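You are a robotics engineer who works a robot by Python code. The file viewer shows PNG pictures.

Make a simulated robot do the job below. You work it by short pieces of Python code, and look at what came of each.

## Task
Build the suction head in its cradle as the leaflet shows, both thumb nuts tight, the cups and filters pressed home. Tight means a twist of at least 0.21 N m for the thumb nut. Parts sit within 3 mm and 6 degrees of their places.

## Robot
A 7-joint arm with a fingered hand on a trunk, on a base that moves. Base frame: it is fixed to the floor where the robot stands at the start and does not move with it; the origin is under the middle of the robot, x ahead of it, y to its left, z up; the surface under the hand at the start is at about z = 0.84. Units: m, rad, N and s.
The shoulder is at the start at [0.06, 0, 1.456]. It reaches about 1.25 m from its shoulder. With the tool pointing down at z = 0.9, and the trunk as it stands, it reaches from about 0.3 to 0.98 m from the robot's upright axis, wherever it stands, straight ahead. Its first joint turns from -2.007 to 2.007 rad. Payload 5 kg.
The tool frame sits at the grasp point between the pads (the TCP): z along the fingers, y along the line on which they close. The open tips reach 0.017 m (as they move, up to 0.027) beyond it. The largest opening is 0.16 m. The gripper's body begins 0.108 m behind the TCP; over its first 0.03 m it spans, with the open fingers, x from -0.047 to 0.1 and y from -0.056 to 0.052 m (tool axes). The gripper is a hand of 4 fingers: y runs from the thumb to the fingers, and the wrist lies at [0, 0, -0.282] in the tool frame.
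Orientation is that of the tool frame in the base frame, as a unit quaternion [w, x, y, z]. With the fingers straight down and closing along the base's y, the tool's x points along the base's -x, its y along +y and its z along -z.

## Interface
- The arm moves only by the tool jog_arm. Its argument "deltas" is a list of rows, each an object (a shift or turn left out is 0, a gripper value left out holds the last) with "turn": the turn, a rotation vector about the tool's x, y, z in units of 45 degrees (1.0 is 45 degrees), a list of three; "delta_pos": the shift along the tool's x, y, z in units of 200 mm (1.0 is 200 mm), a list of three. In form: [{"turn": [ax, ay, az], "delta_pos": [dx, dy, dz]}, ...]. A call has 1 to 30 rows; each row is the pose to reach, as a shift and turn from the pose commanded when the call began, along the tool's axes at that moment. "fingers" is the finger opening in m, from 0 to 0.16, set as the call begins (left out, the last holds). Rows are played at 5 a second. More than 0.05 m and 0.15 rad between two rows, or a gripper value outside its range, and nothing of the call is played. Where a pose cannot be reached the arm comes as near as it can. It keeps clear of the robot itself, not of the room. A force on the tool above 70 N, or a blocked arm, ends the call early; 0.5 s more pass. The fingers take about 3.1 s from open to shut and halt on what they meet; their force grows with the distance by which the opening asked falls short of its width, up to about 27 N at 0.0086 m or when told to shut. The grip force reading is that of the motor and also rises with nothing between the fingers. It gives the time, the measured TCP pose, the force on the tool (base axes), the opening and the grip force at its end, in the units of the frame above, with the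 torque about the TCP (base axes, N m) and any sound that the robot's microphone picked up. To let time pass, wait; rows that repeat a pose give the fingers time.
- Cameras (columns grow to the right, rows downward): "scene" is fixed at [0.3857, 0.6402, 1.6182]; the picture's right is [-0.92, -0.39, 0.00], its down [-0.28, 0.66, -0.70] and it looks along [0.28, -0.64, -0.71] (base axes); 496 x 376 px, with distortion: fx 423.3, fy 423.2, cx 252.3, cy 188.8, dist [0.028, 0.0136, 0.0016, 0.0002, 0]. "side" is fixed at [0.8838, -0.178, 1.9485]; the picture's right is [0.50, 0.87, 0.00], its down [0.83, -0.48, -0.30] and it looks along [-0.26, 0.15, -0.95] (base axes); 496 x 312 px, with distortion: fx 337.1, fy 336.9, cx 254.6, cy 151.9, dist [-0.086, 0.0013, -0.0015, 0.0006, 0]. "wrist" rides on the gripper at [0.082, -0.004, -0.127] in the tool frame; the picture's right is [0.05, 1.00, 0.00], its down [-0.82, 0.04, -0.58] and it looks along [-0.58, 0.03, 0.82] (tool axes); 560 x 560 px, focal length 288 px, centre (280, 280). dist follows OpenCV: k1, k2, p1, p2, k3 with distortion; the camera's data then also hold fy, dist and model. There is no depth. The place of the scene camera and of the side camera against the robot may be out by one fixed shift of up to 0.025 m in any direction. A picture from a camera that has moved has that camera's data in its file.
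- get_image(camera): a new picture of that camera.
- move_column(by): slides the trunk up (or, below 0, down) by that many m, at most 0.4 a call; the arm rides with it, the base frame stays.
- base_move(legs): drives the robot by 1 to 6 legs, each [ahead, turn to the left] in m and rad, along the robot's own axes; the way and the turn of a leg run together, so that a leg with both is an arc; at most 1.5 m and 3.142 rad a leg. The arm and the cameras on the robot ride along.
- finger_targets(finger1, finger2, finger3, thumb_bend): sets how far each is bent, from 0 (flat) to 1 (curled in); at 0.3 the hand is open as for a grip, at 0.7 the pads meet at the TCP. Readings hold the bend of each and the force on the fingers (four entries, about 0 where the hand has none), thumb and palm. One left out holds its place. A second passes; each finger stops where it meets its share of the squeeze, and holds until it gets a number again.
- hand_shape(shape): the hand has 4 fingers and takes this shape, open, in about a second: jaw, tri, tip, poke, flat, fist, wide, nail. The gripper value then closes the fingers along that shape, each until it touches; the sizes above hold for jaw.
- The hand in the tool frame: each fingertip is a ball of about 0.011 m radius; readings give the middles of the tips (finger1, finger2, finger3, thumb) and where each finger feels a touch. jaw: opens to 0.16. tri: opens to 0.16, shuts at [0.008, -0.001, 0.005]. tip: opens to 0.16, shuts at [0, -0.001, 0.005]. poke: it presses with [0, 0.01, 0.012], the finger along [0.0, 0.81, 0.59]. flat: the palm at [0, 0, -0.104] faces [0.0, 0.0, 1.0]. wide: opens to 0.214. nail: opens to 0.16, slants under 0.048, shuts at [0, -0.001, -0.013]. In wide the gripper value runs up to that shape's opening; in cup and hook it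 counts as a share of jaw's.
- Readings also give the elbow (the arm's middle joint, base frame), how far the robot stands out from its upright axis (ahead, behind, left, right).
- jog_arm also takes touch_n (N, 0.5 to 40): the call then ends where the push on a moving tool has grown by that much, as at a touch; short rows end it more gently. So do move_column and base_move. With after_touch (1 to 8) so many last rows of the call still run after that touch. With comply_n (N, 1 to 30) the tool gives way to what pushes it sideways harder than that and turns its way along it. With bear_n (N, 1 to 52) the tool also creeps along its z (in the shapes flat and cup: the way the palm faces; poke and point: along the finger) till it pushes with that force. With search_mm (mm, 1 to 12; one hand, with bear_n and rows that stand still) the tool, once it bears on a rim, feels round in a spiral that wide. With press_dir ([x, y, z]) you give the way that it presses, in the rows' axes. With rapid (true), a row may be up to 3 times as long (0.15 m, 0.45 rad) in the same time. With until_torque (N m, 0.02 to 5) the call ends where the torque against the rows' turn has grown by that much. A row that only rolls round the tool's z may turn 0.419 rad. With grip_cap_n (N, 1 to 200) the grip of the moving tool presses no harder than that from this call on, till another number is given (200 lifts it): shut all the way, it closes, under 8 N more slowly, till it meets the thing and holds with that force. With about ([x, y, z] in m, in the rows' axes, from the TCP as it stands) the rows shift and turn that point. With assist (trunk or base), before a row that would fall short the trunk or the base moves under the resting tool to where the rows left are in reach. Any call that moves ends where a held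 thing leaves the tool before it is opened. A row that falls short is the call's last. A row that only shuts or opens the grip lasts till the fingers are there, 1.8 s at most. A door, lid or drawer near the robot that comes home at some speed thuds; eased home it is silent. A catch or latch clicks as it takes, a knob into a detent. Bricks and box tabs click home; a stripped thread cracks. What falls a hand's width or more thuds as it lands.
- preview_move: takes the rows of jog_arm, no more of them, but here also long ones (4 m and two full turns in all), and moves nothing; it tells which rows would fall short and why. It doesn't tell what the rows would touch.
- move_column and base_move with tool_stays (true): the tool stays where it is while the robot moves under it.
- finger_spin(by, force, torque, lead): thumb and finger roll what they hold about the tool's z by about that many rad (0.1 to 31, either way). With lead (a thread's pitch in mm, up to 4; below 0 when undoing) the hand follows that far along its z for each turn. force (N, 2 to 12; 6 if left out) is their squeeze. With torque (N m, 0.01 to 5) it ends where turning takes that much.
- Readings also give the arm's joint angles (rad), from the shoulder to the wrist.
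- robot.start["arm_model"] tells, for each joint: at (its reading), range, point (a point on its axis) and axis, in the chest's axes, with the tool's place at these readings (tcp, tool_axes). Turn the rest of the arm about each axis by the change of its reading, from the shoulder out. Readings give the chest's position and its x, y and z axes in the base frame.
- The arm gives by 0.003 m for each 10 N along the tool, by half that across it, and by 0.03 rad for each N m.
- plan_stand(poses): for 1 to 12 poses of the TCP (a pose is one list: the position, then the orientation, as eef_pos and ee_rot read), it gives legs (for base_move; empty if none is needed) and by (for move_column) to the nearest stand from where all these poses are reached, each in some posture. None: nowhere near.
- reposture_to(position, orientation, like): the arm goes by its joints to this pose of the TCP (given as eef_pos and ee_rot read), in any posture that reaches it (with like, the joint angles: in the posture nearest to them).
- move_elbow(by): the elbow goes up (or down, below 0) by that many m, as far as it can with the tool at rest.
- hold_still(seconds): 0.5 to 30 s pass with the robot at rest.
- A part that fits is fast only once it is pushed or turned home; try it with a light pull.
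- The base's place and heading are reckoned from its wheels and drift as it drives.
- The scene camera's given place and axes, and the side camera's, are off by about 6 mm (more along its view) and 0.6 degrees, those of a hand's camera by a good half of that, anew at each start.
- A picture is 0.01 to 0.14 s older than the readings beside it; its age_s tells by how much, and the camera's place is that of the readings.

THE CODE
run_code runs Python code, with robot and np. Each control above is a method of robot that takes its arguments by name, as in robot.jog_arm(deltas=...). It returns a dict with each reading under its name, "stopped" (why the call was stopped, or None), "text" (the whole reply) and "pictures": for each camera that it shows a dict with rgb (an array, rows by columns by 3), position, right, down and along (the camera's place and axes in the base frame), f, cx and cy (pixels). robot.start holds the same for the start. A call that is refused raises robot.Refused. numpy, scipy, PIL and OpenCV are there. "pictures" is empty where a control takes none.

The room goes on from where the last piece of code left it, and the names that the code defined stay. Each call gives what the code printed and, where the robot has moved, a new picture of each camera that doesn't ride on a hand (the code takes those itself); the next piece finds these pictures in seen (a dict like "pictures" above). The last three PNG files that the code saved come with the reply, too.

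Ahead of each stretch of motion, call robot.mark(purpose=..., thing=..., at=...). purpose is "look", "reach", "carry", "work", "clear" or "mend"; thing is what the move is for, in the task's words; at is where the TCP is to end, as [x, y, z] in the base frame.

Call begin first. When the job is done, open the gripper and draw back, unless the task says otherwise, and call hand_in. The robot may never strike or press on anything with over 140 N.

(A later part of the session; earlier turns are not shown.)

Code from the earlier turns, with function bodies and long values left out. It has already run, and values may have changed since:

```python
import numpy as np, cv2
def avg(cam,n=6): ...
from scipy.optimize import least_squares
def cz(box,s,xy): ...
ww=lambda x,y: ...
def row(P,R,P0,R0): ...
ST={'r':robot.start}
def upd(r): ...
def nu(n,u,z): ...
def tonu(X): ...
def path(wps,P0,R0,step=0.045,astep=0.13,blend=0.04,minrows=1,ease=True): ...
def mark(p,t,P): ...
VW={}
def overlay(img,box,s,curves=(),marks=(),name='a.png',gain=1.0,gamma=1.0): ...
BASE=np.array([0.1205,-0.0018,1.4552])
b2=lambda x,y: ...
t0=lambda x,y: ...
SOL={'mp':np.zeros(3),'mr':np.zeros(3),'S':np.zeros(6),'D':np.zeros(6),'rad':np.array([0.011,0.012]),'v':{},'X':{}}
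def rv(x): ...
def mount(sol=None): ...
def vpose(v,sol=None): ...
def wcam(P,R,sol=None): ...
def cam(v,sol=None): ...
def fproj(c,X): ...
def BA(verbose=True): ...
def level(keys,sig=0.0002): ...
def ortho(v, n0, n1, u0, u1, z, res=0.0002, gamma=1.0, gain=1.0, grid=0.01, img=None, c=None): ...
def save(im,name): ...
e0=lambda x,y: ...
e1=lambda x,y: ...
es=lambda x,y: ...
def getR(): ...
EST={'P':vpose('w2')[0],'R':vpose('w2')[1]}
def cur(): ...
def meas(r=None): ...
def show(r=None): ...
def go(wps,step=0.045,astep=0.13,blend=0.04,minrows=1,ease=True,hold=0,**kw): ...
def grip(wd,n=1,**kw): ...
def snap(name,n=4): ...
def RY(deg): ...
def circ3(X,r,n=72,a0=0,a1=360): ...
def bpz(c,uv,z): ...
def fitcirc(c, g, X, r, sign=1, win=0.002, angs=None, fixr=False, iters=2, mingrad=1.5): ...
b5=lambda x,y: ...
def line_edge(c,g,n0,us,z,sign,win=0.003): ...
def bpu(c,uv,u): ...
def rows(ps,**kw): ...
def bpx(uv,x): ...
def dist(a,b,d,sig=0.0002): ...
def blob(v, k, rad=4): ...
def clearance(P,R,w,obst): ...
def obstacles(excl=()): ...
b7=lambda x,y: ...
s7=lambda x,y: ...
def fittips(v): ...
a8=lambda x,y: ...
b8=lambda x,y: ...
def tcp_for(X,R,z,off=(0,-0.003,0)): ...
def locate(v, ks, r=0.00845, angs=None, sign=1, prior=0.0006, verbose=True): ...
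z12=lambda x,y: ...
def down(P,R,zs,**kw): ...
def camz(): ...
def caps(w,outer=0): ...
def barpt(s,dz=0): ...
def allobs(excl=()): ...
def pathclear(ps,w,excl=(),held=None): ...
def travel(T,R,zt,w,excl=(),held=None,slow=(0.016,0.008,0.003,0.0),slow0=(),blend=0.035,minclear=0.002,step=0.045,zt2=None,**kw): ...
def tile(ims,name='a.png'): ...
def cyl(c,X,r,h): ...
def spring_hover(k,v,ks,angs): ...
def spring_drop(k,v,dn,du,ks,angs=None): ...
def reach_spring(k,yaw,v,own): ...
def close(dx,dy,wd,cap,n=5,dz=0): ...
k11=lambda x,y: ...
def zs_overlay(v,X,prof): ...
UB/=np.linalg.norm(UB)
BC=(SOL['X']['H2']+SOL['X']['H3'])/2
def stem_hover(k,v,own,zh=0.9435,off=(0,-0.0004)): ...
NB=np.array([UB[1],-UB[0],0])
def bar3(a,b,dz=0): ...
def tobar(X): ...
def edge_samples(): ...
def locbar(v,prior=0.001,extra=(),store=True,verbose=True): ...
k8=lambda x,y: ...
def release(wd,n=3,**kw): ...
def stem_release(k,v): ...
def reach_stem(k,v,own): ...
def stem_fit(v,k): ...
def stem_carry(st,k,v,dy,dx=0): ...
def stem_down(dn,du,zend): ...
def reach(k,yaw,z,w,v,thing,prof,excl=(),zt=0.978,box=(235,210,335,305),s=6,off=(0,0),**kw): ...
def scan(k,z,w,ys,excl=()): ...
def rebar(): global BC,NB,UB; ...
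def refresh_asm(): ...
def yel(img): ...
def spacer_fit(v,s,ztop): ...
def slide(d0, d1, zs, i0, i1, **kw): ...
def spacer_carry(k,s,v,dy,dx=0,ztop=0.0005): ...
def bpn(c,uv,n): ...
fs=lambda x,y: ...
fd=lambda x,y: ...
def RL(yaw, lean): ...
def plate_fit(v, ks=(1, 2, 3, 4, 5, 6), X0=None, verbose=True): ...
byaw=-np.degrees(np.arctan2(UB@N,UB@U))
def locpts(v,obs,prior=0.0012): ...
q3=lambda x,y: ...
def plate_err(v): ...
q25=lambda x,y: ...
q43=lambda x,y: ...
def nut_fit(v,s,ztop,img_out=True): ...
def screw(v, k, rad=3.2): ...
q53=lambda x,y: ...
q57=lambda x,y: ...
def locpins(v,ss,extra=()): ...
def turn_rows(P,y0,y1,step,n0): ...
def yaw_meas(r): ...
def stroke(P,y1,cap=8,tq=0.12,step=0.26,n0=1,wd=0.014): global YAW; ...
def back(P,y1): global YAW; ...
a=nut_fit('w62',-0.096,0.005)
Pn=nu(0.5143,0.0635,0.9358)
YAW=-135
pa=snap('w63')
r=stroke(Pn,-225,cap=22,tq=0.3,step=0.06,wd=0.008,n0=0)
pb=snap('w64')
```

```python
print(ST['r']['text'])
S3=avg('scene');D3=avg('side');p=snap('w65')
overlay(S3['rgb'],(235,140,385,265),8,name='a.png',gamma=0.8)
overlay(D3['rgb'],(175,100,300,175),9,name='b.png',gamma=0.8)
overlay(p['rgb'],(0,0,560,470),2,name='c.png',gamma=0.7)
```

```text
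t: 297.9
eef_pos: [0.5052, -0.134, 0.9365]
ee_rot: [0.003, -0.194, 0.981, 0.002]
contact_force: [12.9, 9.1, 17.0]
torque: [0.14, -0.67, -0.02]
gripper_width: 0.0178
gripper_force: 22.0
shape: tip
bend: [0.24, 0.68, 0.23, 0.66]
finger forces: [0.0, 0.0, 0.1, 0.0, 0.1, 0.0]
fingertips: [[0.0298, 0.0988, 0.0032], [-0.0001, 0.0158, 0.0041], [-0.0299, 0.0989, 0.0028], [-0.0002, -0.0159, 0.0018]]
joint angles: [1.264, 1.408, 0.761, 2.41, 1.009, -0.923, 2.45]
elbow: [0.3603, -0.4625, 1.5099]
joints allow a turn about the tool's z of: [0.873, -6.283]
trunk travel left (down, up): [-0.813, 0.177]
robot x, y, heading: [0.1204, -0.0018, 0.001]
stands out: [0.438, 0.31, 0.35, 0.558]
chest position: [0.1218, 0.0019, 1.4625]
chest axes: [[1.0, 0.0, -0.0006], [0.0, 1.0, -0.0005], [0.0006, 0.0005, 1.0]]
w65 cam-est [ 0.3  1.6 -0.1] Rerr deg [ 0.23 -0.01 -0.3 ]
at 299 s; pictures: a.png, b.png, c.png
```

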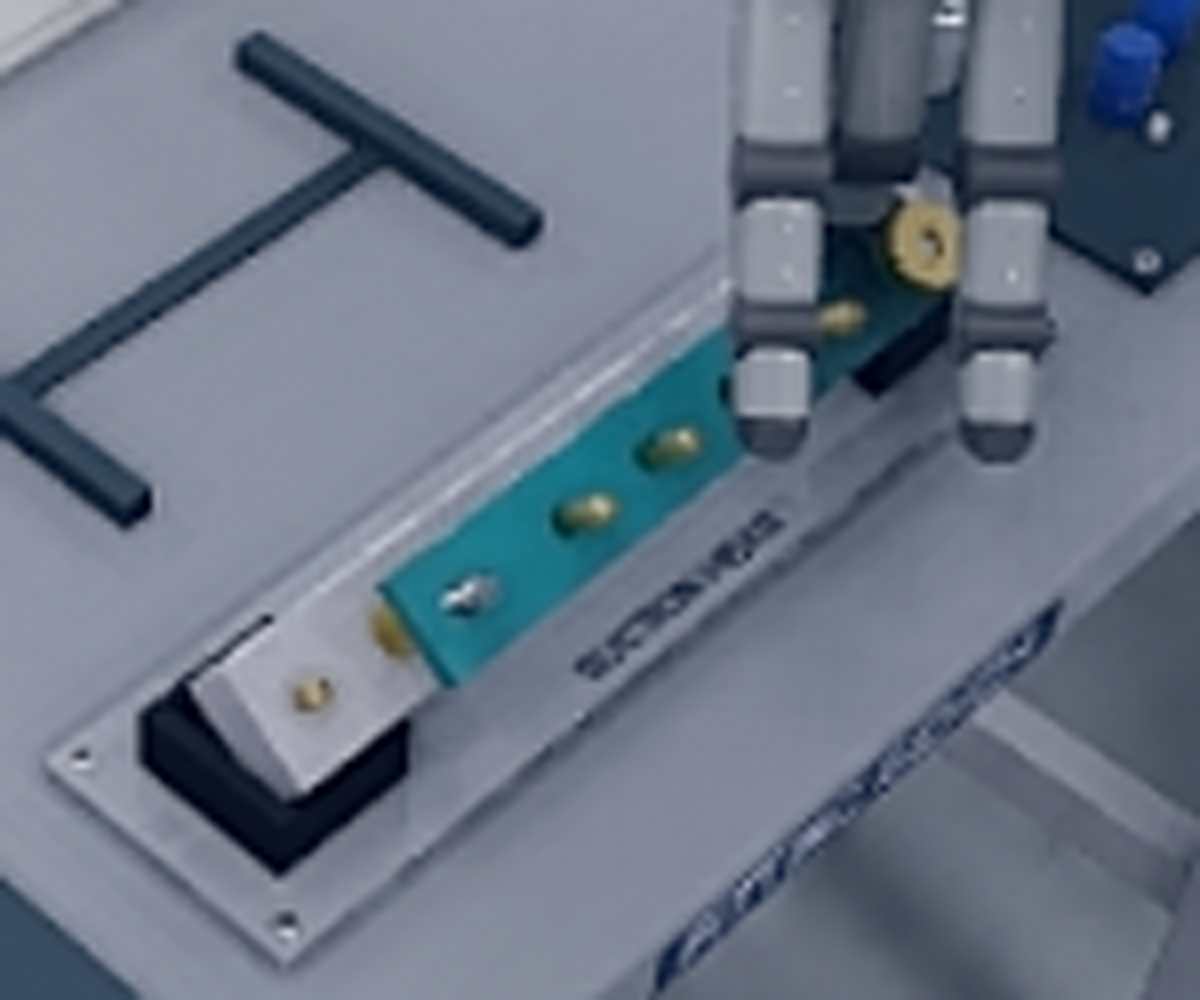

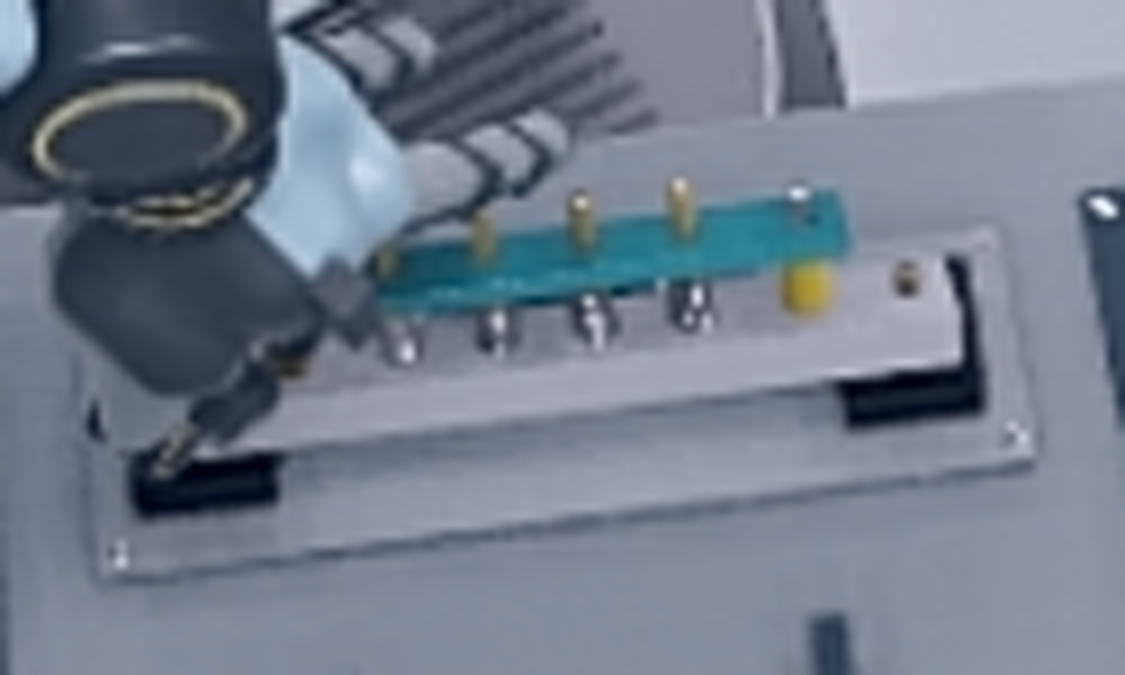

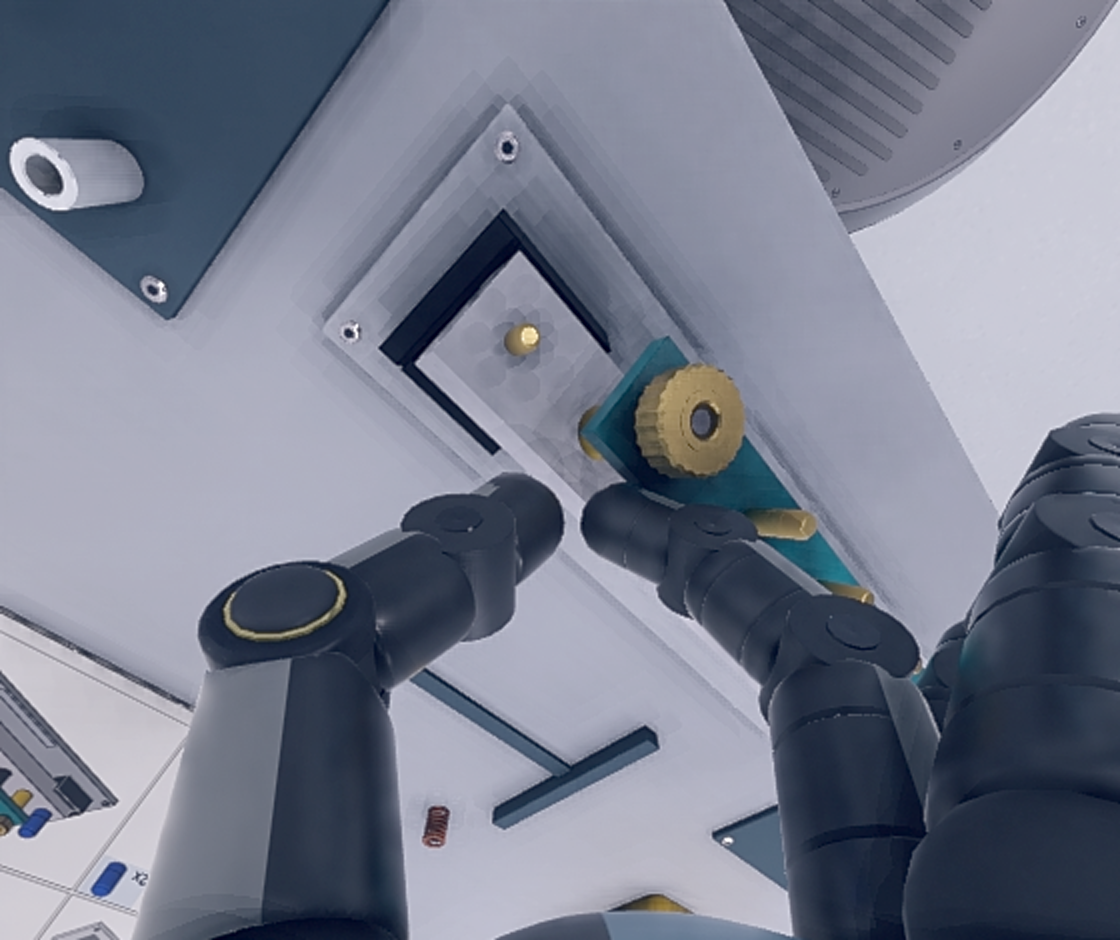

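```python
mark('mend','bar tipped in the cradle',EST['P'])
r=upd(robot.hold_still(seconds=0.5));print(r['text'])
p=snap('w66');c=cam('w66')
locpts('w66',[(SOL['X']['cr_c'],np.array(ww(507,148)),0.3),(SOL['X']['cr_d'],np.array(ww(350,332)),0.3),(SOL['X']['tB1'],np.array(ww(154,290)),0.3),(SOL['X']['tA1'],np.array(ww(728,842)),1.0)])
c=cam('w66');cS=cam('S');cD=cam('D')
sA=lambda x,y:cz((235,140),8,(x,y));dB=lambda x,y:cz((175,100),9,(x,y))
# bar-frame points (a, b, dz) and where they are seen
ob=[((0,-0.096,0.0505),c,ww(703,421),.5),((0,-0.134,0.008),c,ww(529,336),.7),((-0.02,-0.15,0),c,ww(521,251),.5),((0.02,-0.15,0),c,ww(415,361),.5),((-0.017,-0.1115,0.034),c,ww(668,337),.5),((0.017,-0.1115,0.034),c,ww(592,428),.5),((0,-0.054,0.056),c,ww(808,525),.7),
((0.02,0.15,0),cS,sA(207,673),.5),((-0.02,0.15,0),cS,sA(292,799),.5),((0.017,0.1115,0.034),cS,sA(387,580),.5),((-0.017,0.1115,0.034),cS,sA(455,686),.5),((0,0.054,0.056),cS,sA(605,507),.7),((0,0.018,0.056),cS,sA(688,441),.7),((0,-0.096,0.0505),cS,sA(930,243),.7),
((0,0.054,0.056),cD,dB(680,187),.7),((0,0.018,0.056),cD,dB(581,200),.7),((0,0.096,0.0497),cD,dB(798,192),.7),((-0.017,0.1115,0.034),cD,dB(837,189),.7)]
B0=np.c_[NB,UB,[0,0,1]]
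def bpose(x): return BC+B0@x[:3],B0@rv([0,0,x[5]])@rv([x[4],0,0])@rv([0,x[3],0])
def f(x):
    o,Rm=bpose(x);return np.concatenate([(fproj(cc,o+Rm@np.array(X))[0]-uv)/s for X,cc,uv,s in ob])
sol=least_squares(f,[-0.01,0,0.005,-0.6,0,0],x_scale=[1e-3]*3+[1e-2]*3,loss='soft_l1');XB=sol.x
print(np.round(XB[:3]*1e3,1),np.round(np.degrees(XB[3:]),1),np.round(sol.fun,1))
o,Rm=bpose(XB)
for nm,X in [('near bottom',(-.02,0,-.024)),('far bottom',(.02,0,-.024)),('plate far',(.017,-.08,.034)),('nut',(0,-.096,.045)),('com',(0,0,0.0005))]: print(nm,tonu(o+Rm@np.array(X)))
P,R=vpose('w66');print('tips',[tonu(P+R@t) for t in np.array(r['fingertips'])])
```

```text
t: 299.5
eef_pos: [0.5008, -0.1368, 0.9379]
ee_rot: [0.002, -0.193, 0.981, 0.002]
contact_force: [1.1, -0.9, 1.9]
mean force: [0.69, -1.1, 1.09]
torque: [0.01, 0.02, 0.02]
gripper_width: 0.0081
gripper_force: 0.1
shape: tip
bend: [0.02, 0.68, 0.02, 0.68]
finger forces: [0.1, 1.9, 0.1, 0.0, 0.1, 0.1]
fingertips: [[0.03, 0.1239, -0.014], [-0.0001, 0.014, 0.0059], [-0.0301, 0.1229, -0.0126], [0.0, -0.0165, 0.0037]]
touch: [-, [0.0067, 0.0214, 0.0134], -, -]
joint angles: [1.267, 1.407, 0.757, 2.41, 1.011, -0.923, 2.447]
elbow: [0.3628, -0.4651, 1.5134]
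trunk travel left (down, up): [-0.818, 0.172]
robot x, y, heading: [0.1203, -0.0018, 0.001]
stands out: [0.436, 0.31, 0.35, 0.56]
chest position: [0.1208, -0.0003, 1.4616]
chest axes: [[1.0, -0.0001, -0.0001], [0.0001, 1.0, 0.0001], [0.0001, -0.0001, 1.0]]
w66 cam-est [ 0.4  1.6 -0.2] Rerr deg [ 0.22  0.   -0.28]
locpts w66 [-0.02 -0.18  0.89] [ 1.4  0.5 -2.   0.4 -0.  -1.5 -0.4 -0.1]
[-10.6   0.8   7.2] [-37.4  -0.1  -0.1] [  3.   -0.7  -0.2   1.1  -0.5   0.1  18.5 -10.3  -2.2  -0.5  -0.2   4.2  -0.8   2.8   2.9  -0.5   1.9  -1.1  -0.7   0.4  -0.3   0.5  -0.    0.1
   0.5   0.    0.    1.5   0.3  -0.1   0.2  -0.3   0.2  -0.8   0.2   1.2]
near bottom [0.5027 0.1598 0.8574]
far bottom [0.5344 0.1596 0.8816]
plate far [0.4961 0.08   0.9261]
nut [0.4758 0.0642 0.9245]
com [0.5037 0.1599 0.889 ]
tips [array([0.4058, 0.1302, 0.9509]), array([0.5045, 0.0734, 0.9308]), array([0.4492, 0.1718, 0.9497]), array([0.5259, 0.0516, 0.9329])]
at 299 s; pictures: scene, side
```

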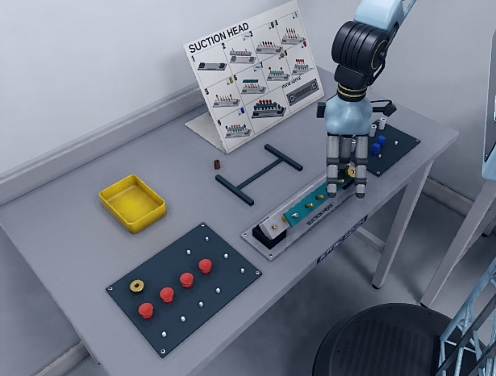

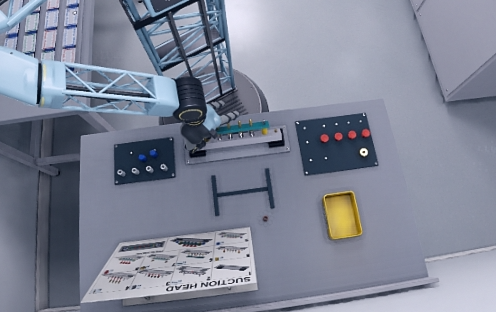

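```python
EST['P']=vpose('w66')[0];EST['R']=RY(-225)
P,R=cur();mark('mend','let the bar roll back',P+nu(0.04,0,0))
r=rows([(P+nu(d,-0.15*d,0),R) for d in np.r_[0.0015,np.arange(0.004,0.0401,0.003)]])
S3=avg('scene');D3=avg('side');p=snap('w67')
a=overlay(S3['rgb'],(235,140,385,265),5,name=None,gamma=0.8)
b=overlay(p['rgb'],(150,50,560,400),2,name=None,gamma=0.7);tile([a,b])
```

```text
t 300.1 est [0.515  0.066  0.9379] eef-est [0. 0. 0.] fk-est [ 0.3 -2.8 -8.9] rot [  0.   0. 135.] F [-0.3 -0.4 -0.2] T [0.01 0.   0.01] w 0.0087 gf 0.1 ff [0.0, 0.1, 0.1, 0.0, 0.0, 0.1] stop stopped in row 1: the held thing left the tool; the commanded pose is now the measured one
   > stopped in row 1: the held thing left the tool; the commanded pose is now the measured one
   trunk [-0.818, 0.172]
w67 cam-est [-0.4 -0.9 -2.3] Rerr deg [ 0.21 -0.   -0.28]
at 300 s; pictures: scene, side, a.png
```

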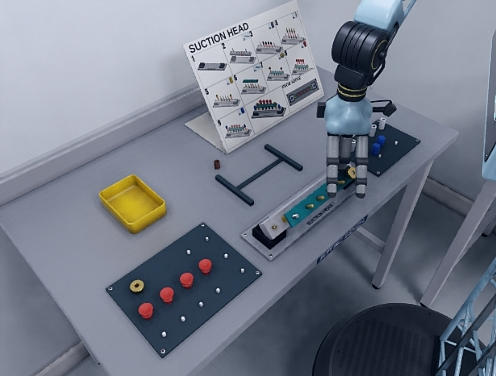

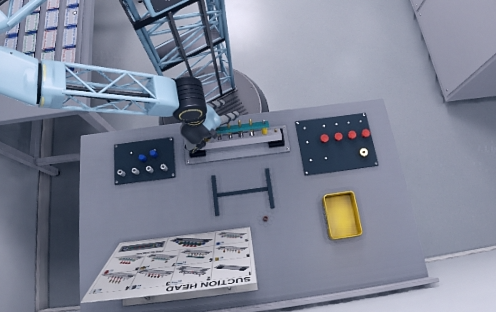

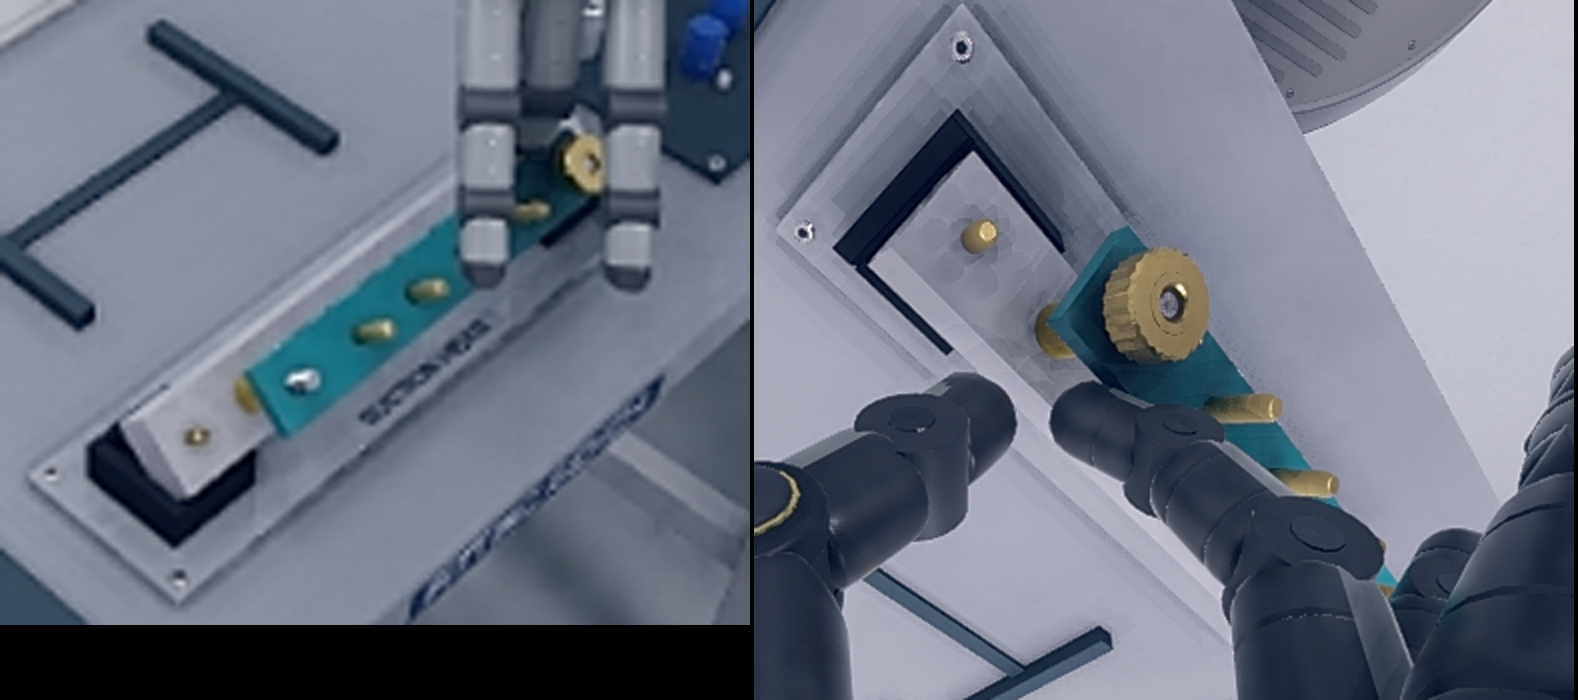

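```python
VW['w67']['P']=vpose('w66')[0].copy()
w2=lambda x,y:np.array(cz((150,50),2,(x-754,y)))
locpts('w67',[(SOL['X']['cr_c'],w2(961,47),0.3),(SOL['X']['cr_d'],w2(804,232),0.3)])
def bar_wire(x):
    o,Rm=bpose(x);L=[]
    def seg(a,b,n=30): L.append(o+np.linspace(a,b,n)@Rm.T)
    for a in(-.02,.02): seg((a,-.15,0),(a,.15,0),100);seg((a,-.15,-.024),(a,.15,-.024),50);seg((a*.85,-.1115,.034),(a*.85,.1115,.034),80)
    for b in(-1,1): seg((-.02,b*.15,0),(.02,b*.15,0),14);seg((-.017,b*.1115,.034),(.017,b*.1115,.034),12)
    t=np.linspace(0,6.283,30)
    for s,h,r_ in [(-.096,.0505,.014),(-.054,.056,.003),(-.018,.056,.003),(.018,.056,.003),(.054,.056,.003),(-.134,.008,.003),(.096,.0497,.003)]: L.append(o+np.c_[r_*np.cos(t),s+r_*np.sin(t),h+0*t]@Rm.T)
    return np.vstack(L)
c=cam('w67');s5=lambda x,y:cz((235,140),5,(x,y))
ob=[((0,-0.096,0.0505),c,w2(1174,303),.5),((0,-0.134,0.008),c,w2(987,232),.7),((-0.02,-0.15,0),c,w2(973,151),.5),((0.02,-0.15,0),c,w2(871,266),.7),((-0.017,-0.1115,0.034),c,w2(1129,228),.5),((0.017,-0.1115,0.034),c,w2(1063,317),.7),((0,-0.054,0.056),c,w2(1275,409),.7),((0,-0.018,0.056),c,w2(1331,484),.7),
((-0.02,0.15,0),cS,s5(184,499),.5),((0.017,0.1115,0.034),cS,s5(257,369),.5),((-0.017,0.1115,0.034),cS,s5(288,434),.5),((0,0.054,0.056),cS,s5(389,329),.7),((0,0.018,0.056),cS,s5(441,288),.7)]
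sol=least_squares(f,XB,x_scale=[1e-3]*3+[1e-2]*3,loss='soft_l1');XB=sol.x
print(np.round(XB[:3]*1e3,1),np.round(np.degrees(XB[3:]),1),np.round(sol.fun,1))
o,Rm=bpose(XB)
for nm,X in [('near bottom',(-.02,0,-.024)),('near top',(-.02,0,0)),('far bottom',(.02,0,-.024)),('far top',(.02,0,0)),('plate far',(.017,-.08,.034)),('plate near',(-.017,-.08,.034)),('nut',(0,-.096,.045)),('pin',(0,0,0.056)),('com',(0,0,0.0005))]: print(nm,tonu(o+Rm@np.array(X)))
p=snap('w68');print(np.abs(p['rgb'].astype(float)-VW['w67']['rgb'])[150:260,320:380].mean(),np.abs(p['rgb'].astype(float)-VW['w67']['rgb'])[20:100,100:200].mean())
overlay(p['rgb'],(170,90,480,380),3.5,[fproj(c,bar_wire(XB))],name='a.png',gamma=0.7)
```

```text
locpts w67 [0.11 0.2  0.2 ] [ 1.2  0.8 -2.1 -0.9]
[-11.4   0.9   7.7] [-43.8  -0.2  -0.1] [  0.8  -1.2  -0.4   0.9  -0.1   0.4  14.5 -13.7  -3.7  -1.9  -1.7   1.1   0.    0.6   0.7   2.1   0.8  -0.5  -3.5   0.7  -0.4   1.8  -0.6   0.2
  -0.2  -0. ]
near bottom [0.5053 0.1598 0.8579]
near top [0.4887 0.16   0.8753]
far bottom [0.5342 0.1597 0.8856]
far top [0.5176 0.1599 0.9029]
plate far [0.4912 0.0802 0.9257]
plate near [0.4667 0.0803 0.9022]
nut [0.4712 0.0643 0.922 ]
pin [0.4644 0.1604 0.9295]
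com [0.5028 0.1599 0.8895]
w68 cam-est [-0.4 -0.9 -2.3] Rerr deg [ 0.21 -0.   -0.28]
1.8391919191919193 1.9957916666666666
at 300 s; pictures: a.png
```

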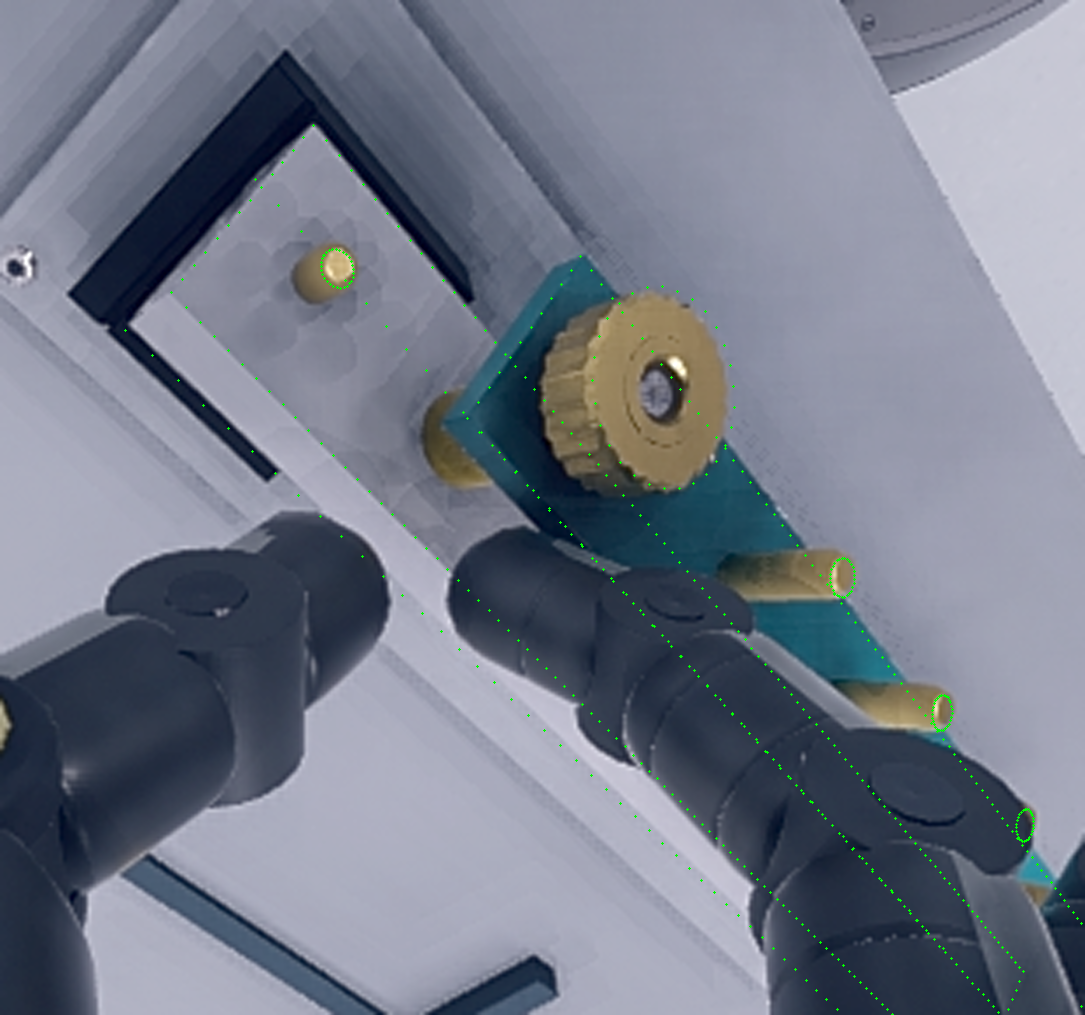

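```python
from scipy.spatial import cKDTree
def asm_cloud(x):
    o,Rm=bpose(x);L=[]
    def box(a0,a1,b0,b1,h0,h1,st=0.002):
        A,B_,H=np.meshgrid(np.linspace(a0,a1,int((a1-a0)/st)+1),np.linspace(b0,b1,int((b1-b0)/st)+1),np.linspace(h0,h1,int((h1-h0)/st)+2));L.append(np.c_[A.ravel(),B_.ravel(),H.ravel()])
    box(-.02,.02,-.15,.15,-.024,0);box(-.017,.017,-.112,.112,.028,.034)
    t=np.linspace(0,6.283,24)
    for s,r_,h0,h1 in [(-.096,.014,.04,.051),(.096,.004,0,.05)]+[(s,.004,.03,.056) for s in(-.054,-.018,.018,.054)]+[(s,.009,0,.028) for s in(-.096,-.054,-.018,.018,.054,.096)]:
        for h in np.arange(h0,h1+.001,.002): L.append(np.c_[r_*np.cos(t),s+r_*np.sin(t),h+0*t])
    return o+np.vstack(L)@Rm.T
def jawcaps(w):
    th=np.radians(np.interp(w,[0,0.015,0.034,0.064,0.16],[46,42,37,27,0]));L=[]
    for x in(-.03,0,.03):
        b=np.array([x,-0.001+w/2+0.0105,0.0062]);d=b+0.028*np.array([0,np.sin(th),-np.cos(th)]);p=np.array([x,np.interp(w,[.034,.064,.16],[.0567,.064,.078]),-0.056])
        L+=[(b,d,0.0107),(d,p,0.012),(p,np.array([x,0.03,-0.1]),0.013),(b+[0,0,0.010],b+[0,0,0.010],0.0025)]
    t=np.array([0,-0.001-w/2-0.0122,0.004]);ti=t+[0,-0.008,-0.022];tm=np.array([0,np.interp(w,[.034,.064,.16],[-.0606,-.0666,-.085]),-0.055])
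    return L+[(t,ti,0.0124),(ti,tm,0.015),(t+[0,-.003,0.012],t+[0,-.003,0.012],0.0027)]
def clr(P,R,L,tree):
    d=min((tree.query(P+(a+np.outer(np.linspace(0,1,10),b-a))@R.T)[0].min()-r_,j) for j,(a,b,r_) in enumerate(L))
    z=min(min((P+R@a)[2],(P+R@b)[2])-r_ for a,b,r_ in L);return round(d[0]*1e3,1),d[1],round(z,4)
tree=cKDTree(asm_cloud(XB));o,Rm=bpose(XB)
def Rtilt(tau,yaw=-180): return rv(-UB*np.radians(tau))@RY(yaw+byaw)
Rg=Rtilt(36);print('tool z',tonu(Rg[:,2]),'y',tonu(Rg[:,1]))
mid=o+Rm@np.array([0,-0.003,-0.024+0.0152])      # midway between the two ball centres' heights
Pg=mid-Rg@np.array([0,-0.001,0.0052])
for nm,t in [('finger',[0,0.027,0.0062]),('thumb',[0,-0.030,0.004])]: print(nm,Rm.T@(Pg+Rg@np.array(t)-o)+[0.02,0,0.024])
print('grasp',tonu(Pg),[clr(Pg+Rm[:,2]*s,Rg,jawcaps(0.053),tree) for s in(0,0.02,0.04,0.06,0.08)])
EST['P']=vpose('w67')[0];EST['R']=VW['w67']['R'].copy();P0,R0=cur()
Pl=nu(0.522,0.066,0.995)
pre=Pg+Rm[:,2]*0.085
print(robot.preview_move(deltas=[row(Pl,RY(-200),P0,R0),row(Pg+Rm[:,2]*0.12,Rtilt(28),P0,R0),row(pre,Rg,P0,R0),row(Pg,Rg,P0,R0),row(Pg+[0,0,0.02],Rg,P0,R0),row(nu(.514,.156,.90),Rtilt(0),P0,R0),row(nu(.514,.156,.875),Rtilt(0),P0,R0)])['text'])
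```

```text
tool z [ 0.5878 -0.0037 -0.809 ] y [-0.809   0.0051 -0.5878]
finger [-0.0079 -0.003   0.018 ]
thumb [ 0.0489 -0.003   0.0125]
grasp [0.5054 0.1569 0.8864] [(np.float64(6.1), 0, np.float64(0.8495)), (np.float64(7.5), 12, np.float64(0.8639)), (np.float64(9.1), 0, np.float64(0.8784)), (np.float64(12.8), 12, np.float64(0.8928)), (np.float64(26.6), 12, np.float64(0.9073))]
would fall short: row 2, 3, 4, 5 (row 2: joint 4 at its end (1 is at the shoulder); short by 0.106 m and 0.471 rad; another posture of the arm reaches the last pose; with assist the robot looks for a place from which the rows are in reach)
fingertips at the last pose, as now bent (base frame): [[0.409, -0.03, 0.89], [0.522, -0.046, 0.868], [0.434, 0.024, 0.888], [0.55, -0.058, 0.871]]
at 300 s; pictures: scene, side
```

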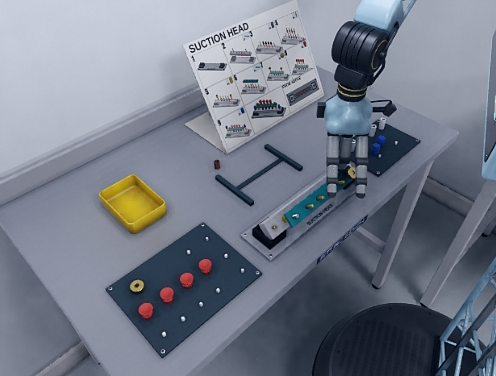

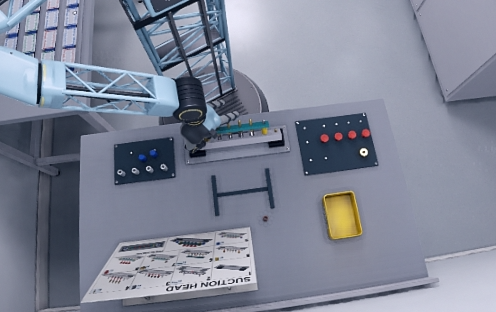

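```python
for dz in (0.10,0.13,0.16):
    s=np.array([0,0,-dz])
    print(dz,robot.preview_move(deltas=[row(Pg+Rm[:,2]*0.13+s,Rtilt(28),P0,R0),row(pre+s,Rg,P0,R0),row(Pg+s,Rg,P0,R0),row(Pg+[0,0,0.02]+s,Rg,P0,R0),row(nu(.514,.156,.90)+s,Rtilt(0),P0,R0),row(nu(.514,.156,.875)+s,Rtilt(0),P0,R0)])['text'].split('\n')[0])
```

```text
0.1 every row is in reach
0.13 every row is in reach
0.16 every row is in reach
at 300 s; pictures: scene, side
```

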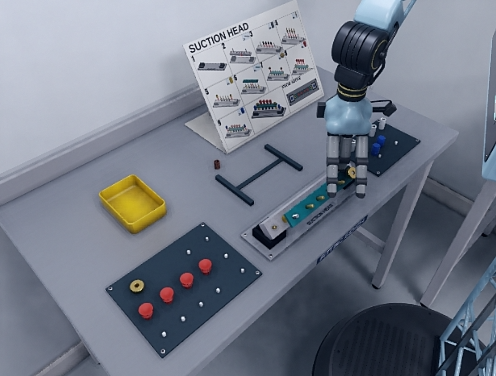

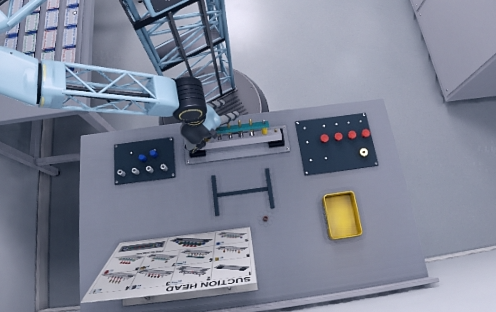

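```python
mark('mend','tipped bar',Pg)
r=upd(robot.move_column(by=0.12));EST['P']=EST['P']+[0,0,0.12];BASE=BASE+[0,0,0.12+0.003]
def show(r=None):
    r=r or ST['r']
    F=np.array(r['contact_force']);T=np.array(r['torque'])
    print('t',r['t'],'est',tonu(EST['P']),'eef-est',np.round(tonu(np.array(r['eef_pos'])-EST['P'])*1e3,1),'F',np.round(tonu(F),1),'T',np.round(tonu(T),2),'w',r['gripper_width'],'gf',r['gripper_force'],'ff',r.get('finger forces'))
    for l in r['text'].split('\n'):
        if not l.startswith(('t:','eef_pos','ee_rot','contact_force','torque:','gripper_','shape','bend','finger forces','fingertips','joint','elbow','robot x','stands out','chest','trunk')): print('   >',l)
show(r);print(r['trunk travel left (down, up)'])
r=upd(robot.hand_shape(shape='jaw'))
P0,R0=cur();pre=Pg+Rm[:,2]*0.075
ps=path([(Pg+Rm[:,2]*0.135,Rtilt(32)),(pre,Rg)],P0,R0,0.02,0.085,0.04)
print(len(ps),[clr(P,R,jawcaps(max(0.053,0.16-0.0095*i)),tree) for i,(P,R) in enumerate(ps)][::2])
rows(ps,fingers=0.053,grip_cap_n=200)
p=snap('w69');c=cam('w69')
overlay(p['rgb'],(60,0,560,470),2.2,[fproj(c,bar_wire(XB)),(fproj(c,np.array([SOL['X'][k] for k in('cr_a','cr_b','tA1','tA2')])),1)],name='a.png',gamma=0.7)
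```

```text
t 303.1 est [0.5144 0.0635 1.0569] eef-est [  0.7   2.4 -21. ] F [ 0.4 -0.   0.1] T [-0.01  0.01  0.02] w 0.0076 gf 0.0 ff [0.0, 0.0, 0.0, 0.0, 0.1, 0.0]
   > stops so far: 1
   > stopped: the arm was blocked (the scanner: something stands in the trunk's way); the commanded pose is now the measured one
[-0.918, 0.072]
16 [(np.float64(101.0), 3, np.float64(1.0322)), (np.float64(84.7), 3, np.float64(1.0114)), (np.float64(74.7), 3, np.float64(0.9928)), (np.float64(69.3), 3, np.float64(0.9766)), (np.float64(67.9), 3, np.float64(0.9631)), (np.float64(64.8), 3, np.float64(0.9573)), (np.float64(47.2), 12, np.float64(0.9361)), (np.float64(27.0), 12, np.float64(0.9088))]
t 308.1 est [0.4535 0.1575 0.9405] eef-est [  1.3   1.5 -20.3] F [ 0.   0.  -0.1] T [0.01 0.03 0.  ] w 0.0529 gf 0.0 ff [0.0, 0.1, 0.1, 0.0, 0.1, 0.0]
   > stops so far: 1
w69 cam-est [  0.8   2.1 -20. ] Rerr deg [0.17 0.23 0.33]
at 308 s; pictures: scene, side, a.png
```

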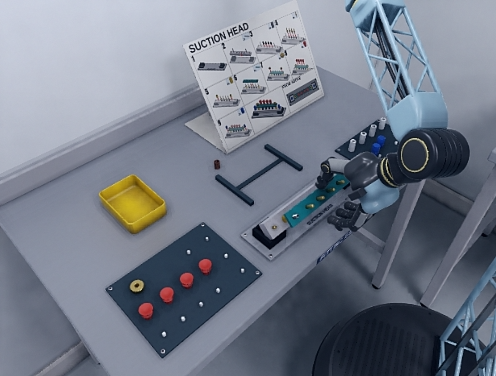

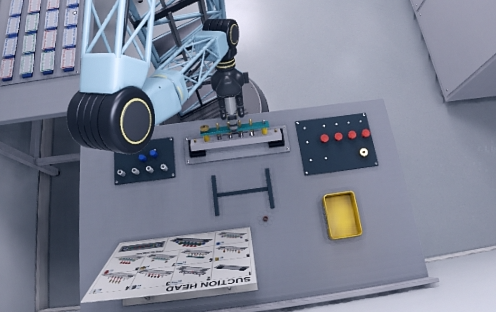

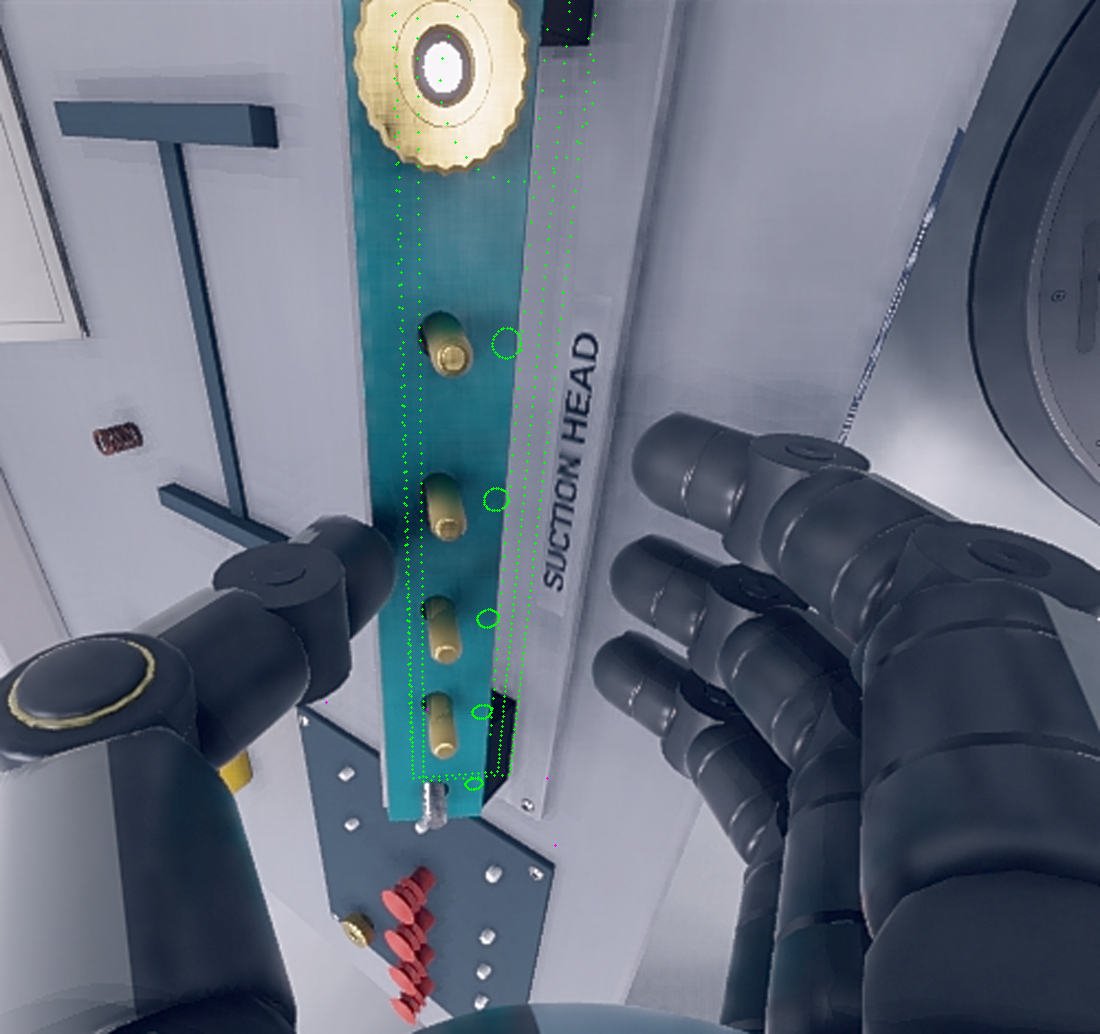

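```python
EST['P']=EST['P']+nu(0.0004,0.0002,-0.0202);VW['w69']['P']=EST['P'].copy();BASE[2]=1.4552+0.107
q22=lambda x,y:np.array(cz((60,0),2.2,(x,y)))
locpts('w69',[(SOL['X']['cr_b'],q22(528,805),0.4),(SOL['X']['tA2'],q22(536,874),0.4),(SOL['X']['tA1'],q22(305,720),0.4),(SOL['X']['brown'],q22(100,442),1.5),(SOL['X']['railL1'],q22(172,483),1.0),(SOL['X']['rail1'] if 'rail1' in SOL['X'] else nu(.6146,.074,.8496),q22(252,146),1.0)])
c=cam('w69');S3=avg('scene')
ob=[((0,-0.096,0.0497),c,q22(443,66),.4),((0,-0.054,0.056),c,q22(452,356),.5),((0,-0.018,0.056),c,q22(449,526),.5),((0,0.018,0.056),c,q22(446,652),.5),((0,0.054,0.056),c,q22(445,748),.5),((0,0.096,0.0497),c,q22(435,820),.8),((0.017,0.1115,0.034),c,q22(389,821),1.),((-0.017,0.1115,0.034),c,q22(481,817),1.),
((-0.02,0.15,0),cS,s5(184,499),.5),((0.017,0.1115,0.034),cS,s5(257,369),.5),((-0.017,0.1115,0.034),cS,s5(288,434),.5),((0,0.054,0.056),cS,s5(389,329),.7)]
f0=f
def f2(x):
    o,Rm=bpose(x);nb=tonu(o+Rm@np.array([-.02,0,-.024]));return np.r_[f0(x),(nb[2]-0.8575)/0.0005,x[4]/0.002]
sol=least_squares(f2,XB,x_scale=[1e-3]*3+[1e-2]*3,loss='soft_l1');XB2=sol.x
print(np.round(XB2[:3]*1e3,1),np.round(np.degrees(XB2[3:]),1),np.round(sol.fun,1))
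tree=cKDTree(asm_cloud(XB2));o,Rm=bpose(XB2);P,R=vpose('w69');print(clr(P,R,jawcaps(0.053),tree))
overlay(VW['w69']['rgb'],(170,0,360,400),2.5,[fproj(c,bar_wire(XB2))],name='a.png',gamma=0.7)
```

```text
locpts w69 [ 0.36 -0.43 -0.41] [-1.3  0.8  0.7 -1.3 -1.8 -0.2  0.5  0.1 68.6 42.6  1.3 -0.7]
[-9.7  0.5  8.5] [-46.2  -0.    0.6] [ 3.5  0.6 -2.9 -1.2 -1.7 -0.7 -0.1 -0.1 -0.1  1.4  3.8  1.4  0.2 -0.9  0.2 -4.3  0.9 -1.4 -2.2  0.6  0.3  1.7  0.1  0.4  2.6 -0.3]
(np.float64(2.2), 12, np.float64(0.8831))
at 308 s; pictures: a.png
```

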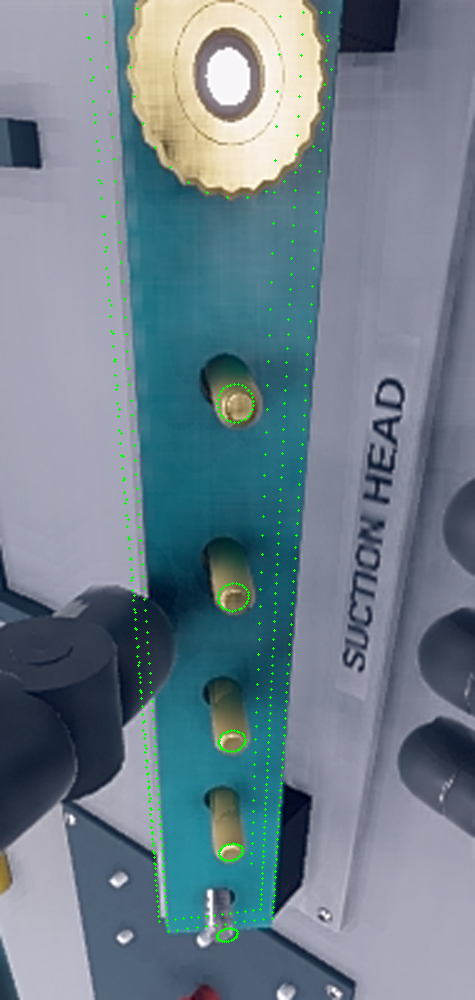

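```python
import inspect
print(XB, XB2)
print(tonu(cur()[0]), tonu(Pg), tonu(pre))
```

```text
[-0.0114  0.0009  0.0077 -0.764  -0.0037 -0.0023] [-0.0097  0.0005  0.0085 -0.8058 -0.0006  0.0101]
[0.4539 0.1577 0.9203] [0.5054 0.1569 0.8864] [0.4535 0.1575 0.9405]
at 308 s; pictures: none, as the robot has not moved
```

```python
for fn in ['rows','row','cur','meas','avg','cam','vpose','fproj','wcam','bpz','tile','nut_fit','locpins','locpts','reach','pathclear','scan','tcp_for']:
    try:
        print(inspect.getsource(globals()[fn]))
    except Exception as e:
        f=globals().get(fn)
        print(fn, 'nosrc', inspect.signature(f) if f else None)
p=snap('w70')
c=cam('w70') if True else None
print(type(c))
```

```text
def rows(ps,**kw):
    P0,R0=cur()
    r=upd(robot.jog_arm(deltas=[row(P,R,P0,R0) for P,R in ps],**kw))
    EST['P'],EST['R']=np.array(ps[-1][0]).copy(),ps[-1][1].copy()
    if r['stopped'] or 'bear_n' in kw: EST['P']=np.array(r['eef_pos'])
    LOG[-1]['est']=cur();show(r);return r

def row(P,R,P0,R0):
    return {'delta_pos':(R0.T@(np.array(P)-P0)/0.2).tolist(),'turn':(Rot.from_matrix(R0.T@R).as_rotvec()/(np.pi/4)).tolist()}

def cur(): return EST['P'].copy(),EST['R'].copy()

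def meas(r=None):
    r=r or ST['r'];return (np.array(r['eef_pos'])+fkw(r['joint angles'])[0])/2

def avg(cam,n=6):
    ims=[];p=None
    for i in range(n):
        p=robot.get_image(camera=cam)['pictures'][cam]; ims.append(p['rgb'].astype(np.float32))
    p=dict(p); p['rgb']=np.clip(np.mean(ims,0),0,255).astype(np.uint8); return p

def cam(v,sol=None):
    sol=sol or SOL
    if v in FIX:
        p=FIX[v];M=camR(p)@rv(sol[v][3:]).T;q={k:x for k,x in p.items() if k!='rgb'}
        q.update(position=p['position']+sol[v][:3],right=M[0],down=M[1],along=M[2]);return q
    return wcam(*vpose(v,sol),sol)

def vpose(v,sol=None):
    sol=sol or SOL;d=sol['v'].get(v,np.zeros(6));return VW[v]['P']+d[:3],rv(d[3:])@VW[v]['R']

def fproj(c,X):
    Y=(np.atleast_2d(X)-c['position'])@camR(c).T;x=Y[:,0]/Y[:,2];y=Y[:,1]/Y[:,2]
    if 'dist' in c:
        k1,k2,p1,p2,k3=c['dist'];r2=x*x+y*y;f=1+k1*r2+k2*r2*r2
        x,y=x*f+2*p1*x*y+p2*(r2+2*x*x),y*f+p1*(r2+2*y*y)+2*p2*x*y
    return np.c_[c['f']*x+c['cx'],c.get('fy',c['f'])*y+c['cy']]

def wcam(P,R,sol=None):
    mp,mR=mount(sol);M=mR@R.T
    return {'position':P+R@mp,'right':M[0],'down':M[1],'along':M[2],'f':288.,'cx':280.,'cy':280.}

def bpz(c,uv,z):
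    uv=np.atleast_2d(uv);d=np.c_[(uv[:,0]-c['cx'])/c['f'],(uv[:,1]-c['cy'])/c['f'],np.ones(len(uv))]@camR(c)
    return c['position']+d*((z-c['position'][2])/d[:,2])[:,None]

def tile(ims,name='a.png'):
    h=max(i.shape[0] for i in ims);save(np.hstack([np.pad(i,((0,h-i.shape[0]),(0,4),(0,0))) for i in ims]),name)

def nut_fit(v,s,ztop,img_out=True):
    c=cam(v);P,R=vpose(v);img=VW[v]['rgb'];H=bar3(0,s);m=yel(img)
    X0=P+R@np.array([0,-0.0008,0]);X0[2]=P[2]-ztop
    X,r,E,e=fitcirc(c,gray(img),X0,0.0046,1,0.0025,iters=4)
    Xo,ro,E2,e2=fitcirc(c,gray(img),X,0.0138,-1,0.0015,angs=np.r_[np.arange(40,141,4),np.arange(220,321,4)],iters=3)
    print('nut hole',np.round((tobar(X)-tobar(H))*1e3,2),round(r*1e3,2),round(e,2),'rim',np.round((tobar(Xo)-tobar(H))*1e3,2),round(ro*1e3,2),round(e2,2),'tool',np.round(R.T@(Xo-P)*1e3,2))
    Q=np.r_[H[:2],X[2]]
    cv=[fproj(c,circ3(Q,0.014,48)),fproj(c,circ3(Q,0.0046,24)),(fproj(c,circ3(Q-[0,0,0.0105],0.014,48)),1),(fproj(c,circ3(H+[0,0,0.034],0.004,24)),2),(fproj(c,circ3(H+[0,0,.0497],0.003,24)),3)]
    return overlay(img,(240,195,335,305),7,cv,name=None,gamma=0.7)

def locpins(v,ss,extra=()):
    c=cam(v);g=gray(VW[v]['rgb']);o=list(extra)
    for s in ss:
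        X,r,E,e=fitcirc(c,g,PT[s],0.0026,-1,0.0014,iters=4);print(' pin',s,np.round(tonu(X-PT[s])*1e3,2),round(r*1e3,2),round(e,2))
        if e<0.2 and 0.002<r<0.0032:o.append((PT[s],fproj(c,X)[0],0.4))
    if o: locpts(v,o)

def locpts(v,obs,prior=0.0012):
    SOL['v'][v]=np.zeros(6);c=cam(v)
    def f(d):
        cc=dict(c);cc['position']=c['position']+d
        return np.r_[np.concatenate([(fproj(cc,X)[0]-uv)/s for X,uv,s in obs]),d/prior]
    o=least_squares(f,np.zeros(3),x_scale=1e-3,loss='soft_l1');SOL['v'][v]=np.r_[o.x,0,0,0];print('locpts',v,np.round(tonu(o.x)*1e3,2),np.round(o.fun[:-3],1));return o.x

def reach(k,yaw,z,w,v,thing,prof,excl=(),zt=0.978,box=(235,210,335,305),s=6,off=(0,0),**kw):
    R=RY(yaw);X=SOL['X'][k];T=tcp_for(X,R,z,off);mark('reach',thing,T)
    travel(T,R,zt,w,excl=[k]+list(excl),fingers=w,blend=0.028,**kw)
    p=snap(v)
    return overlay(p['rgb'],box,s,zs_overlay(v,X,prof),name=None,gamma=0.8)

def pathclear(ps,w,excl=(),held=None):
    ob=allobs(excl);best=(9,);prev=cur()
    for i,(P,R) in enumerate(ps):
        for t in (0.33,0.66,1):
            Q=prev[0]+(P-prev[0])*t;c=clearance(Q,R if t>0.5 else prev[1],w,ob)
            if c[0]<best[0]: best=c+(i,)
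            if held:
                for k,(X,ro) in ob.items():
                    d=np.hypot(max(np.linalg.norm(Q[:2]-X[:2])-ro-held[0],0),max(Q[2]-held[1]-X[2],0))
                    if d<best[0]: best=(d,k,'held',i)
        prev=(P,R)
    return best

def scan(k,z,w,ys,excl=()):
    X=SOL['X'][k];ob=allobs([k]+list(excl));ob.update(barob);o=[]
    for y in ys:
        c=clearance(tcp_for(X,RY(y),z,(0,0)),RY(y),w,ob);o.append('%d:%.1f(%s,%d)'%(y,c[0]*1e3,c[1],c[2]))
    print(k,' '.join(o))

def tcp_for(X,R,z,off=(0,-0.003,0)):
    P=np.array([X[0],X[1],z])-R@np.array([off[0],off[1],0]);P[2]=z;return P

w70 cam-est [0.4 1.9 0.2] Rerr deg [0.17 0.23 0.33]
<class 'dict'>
at 308 s; pictures: none, as the robot has not moved
```

```python
c=cam('w70')
im=overlay(VW['w70']['rgb'],(0,0,560,560),2,[fproj(c,bar_wire(XB))],name='a.png',gamma=0.8)
sc=avg('scene');sd=avg('side')
tile([cv2.resize(sc['rgb'],None,fx=2,fy=2,interpolation=cv2.INTER_CUBIC)],'b.png')
tile([cv2.resize(sd['rgb'],None,fx=2,fy=2,interpolation=cv2.INTER_CUBIC)],'c.png')
```

```text
at 308 s; pictures: a.png, b.png, c.png
```

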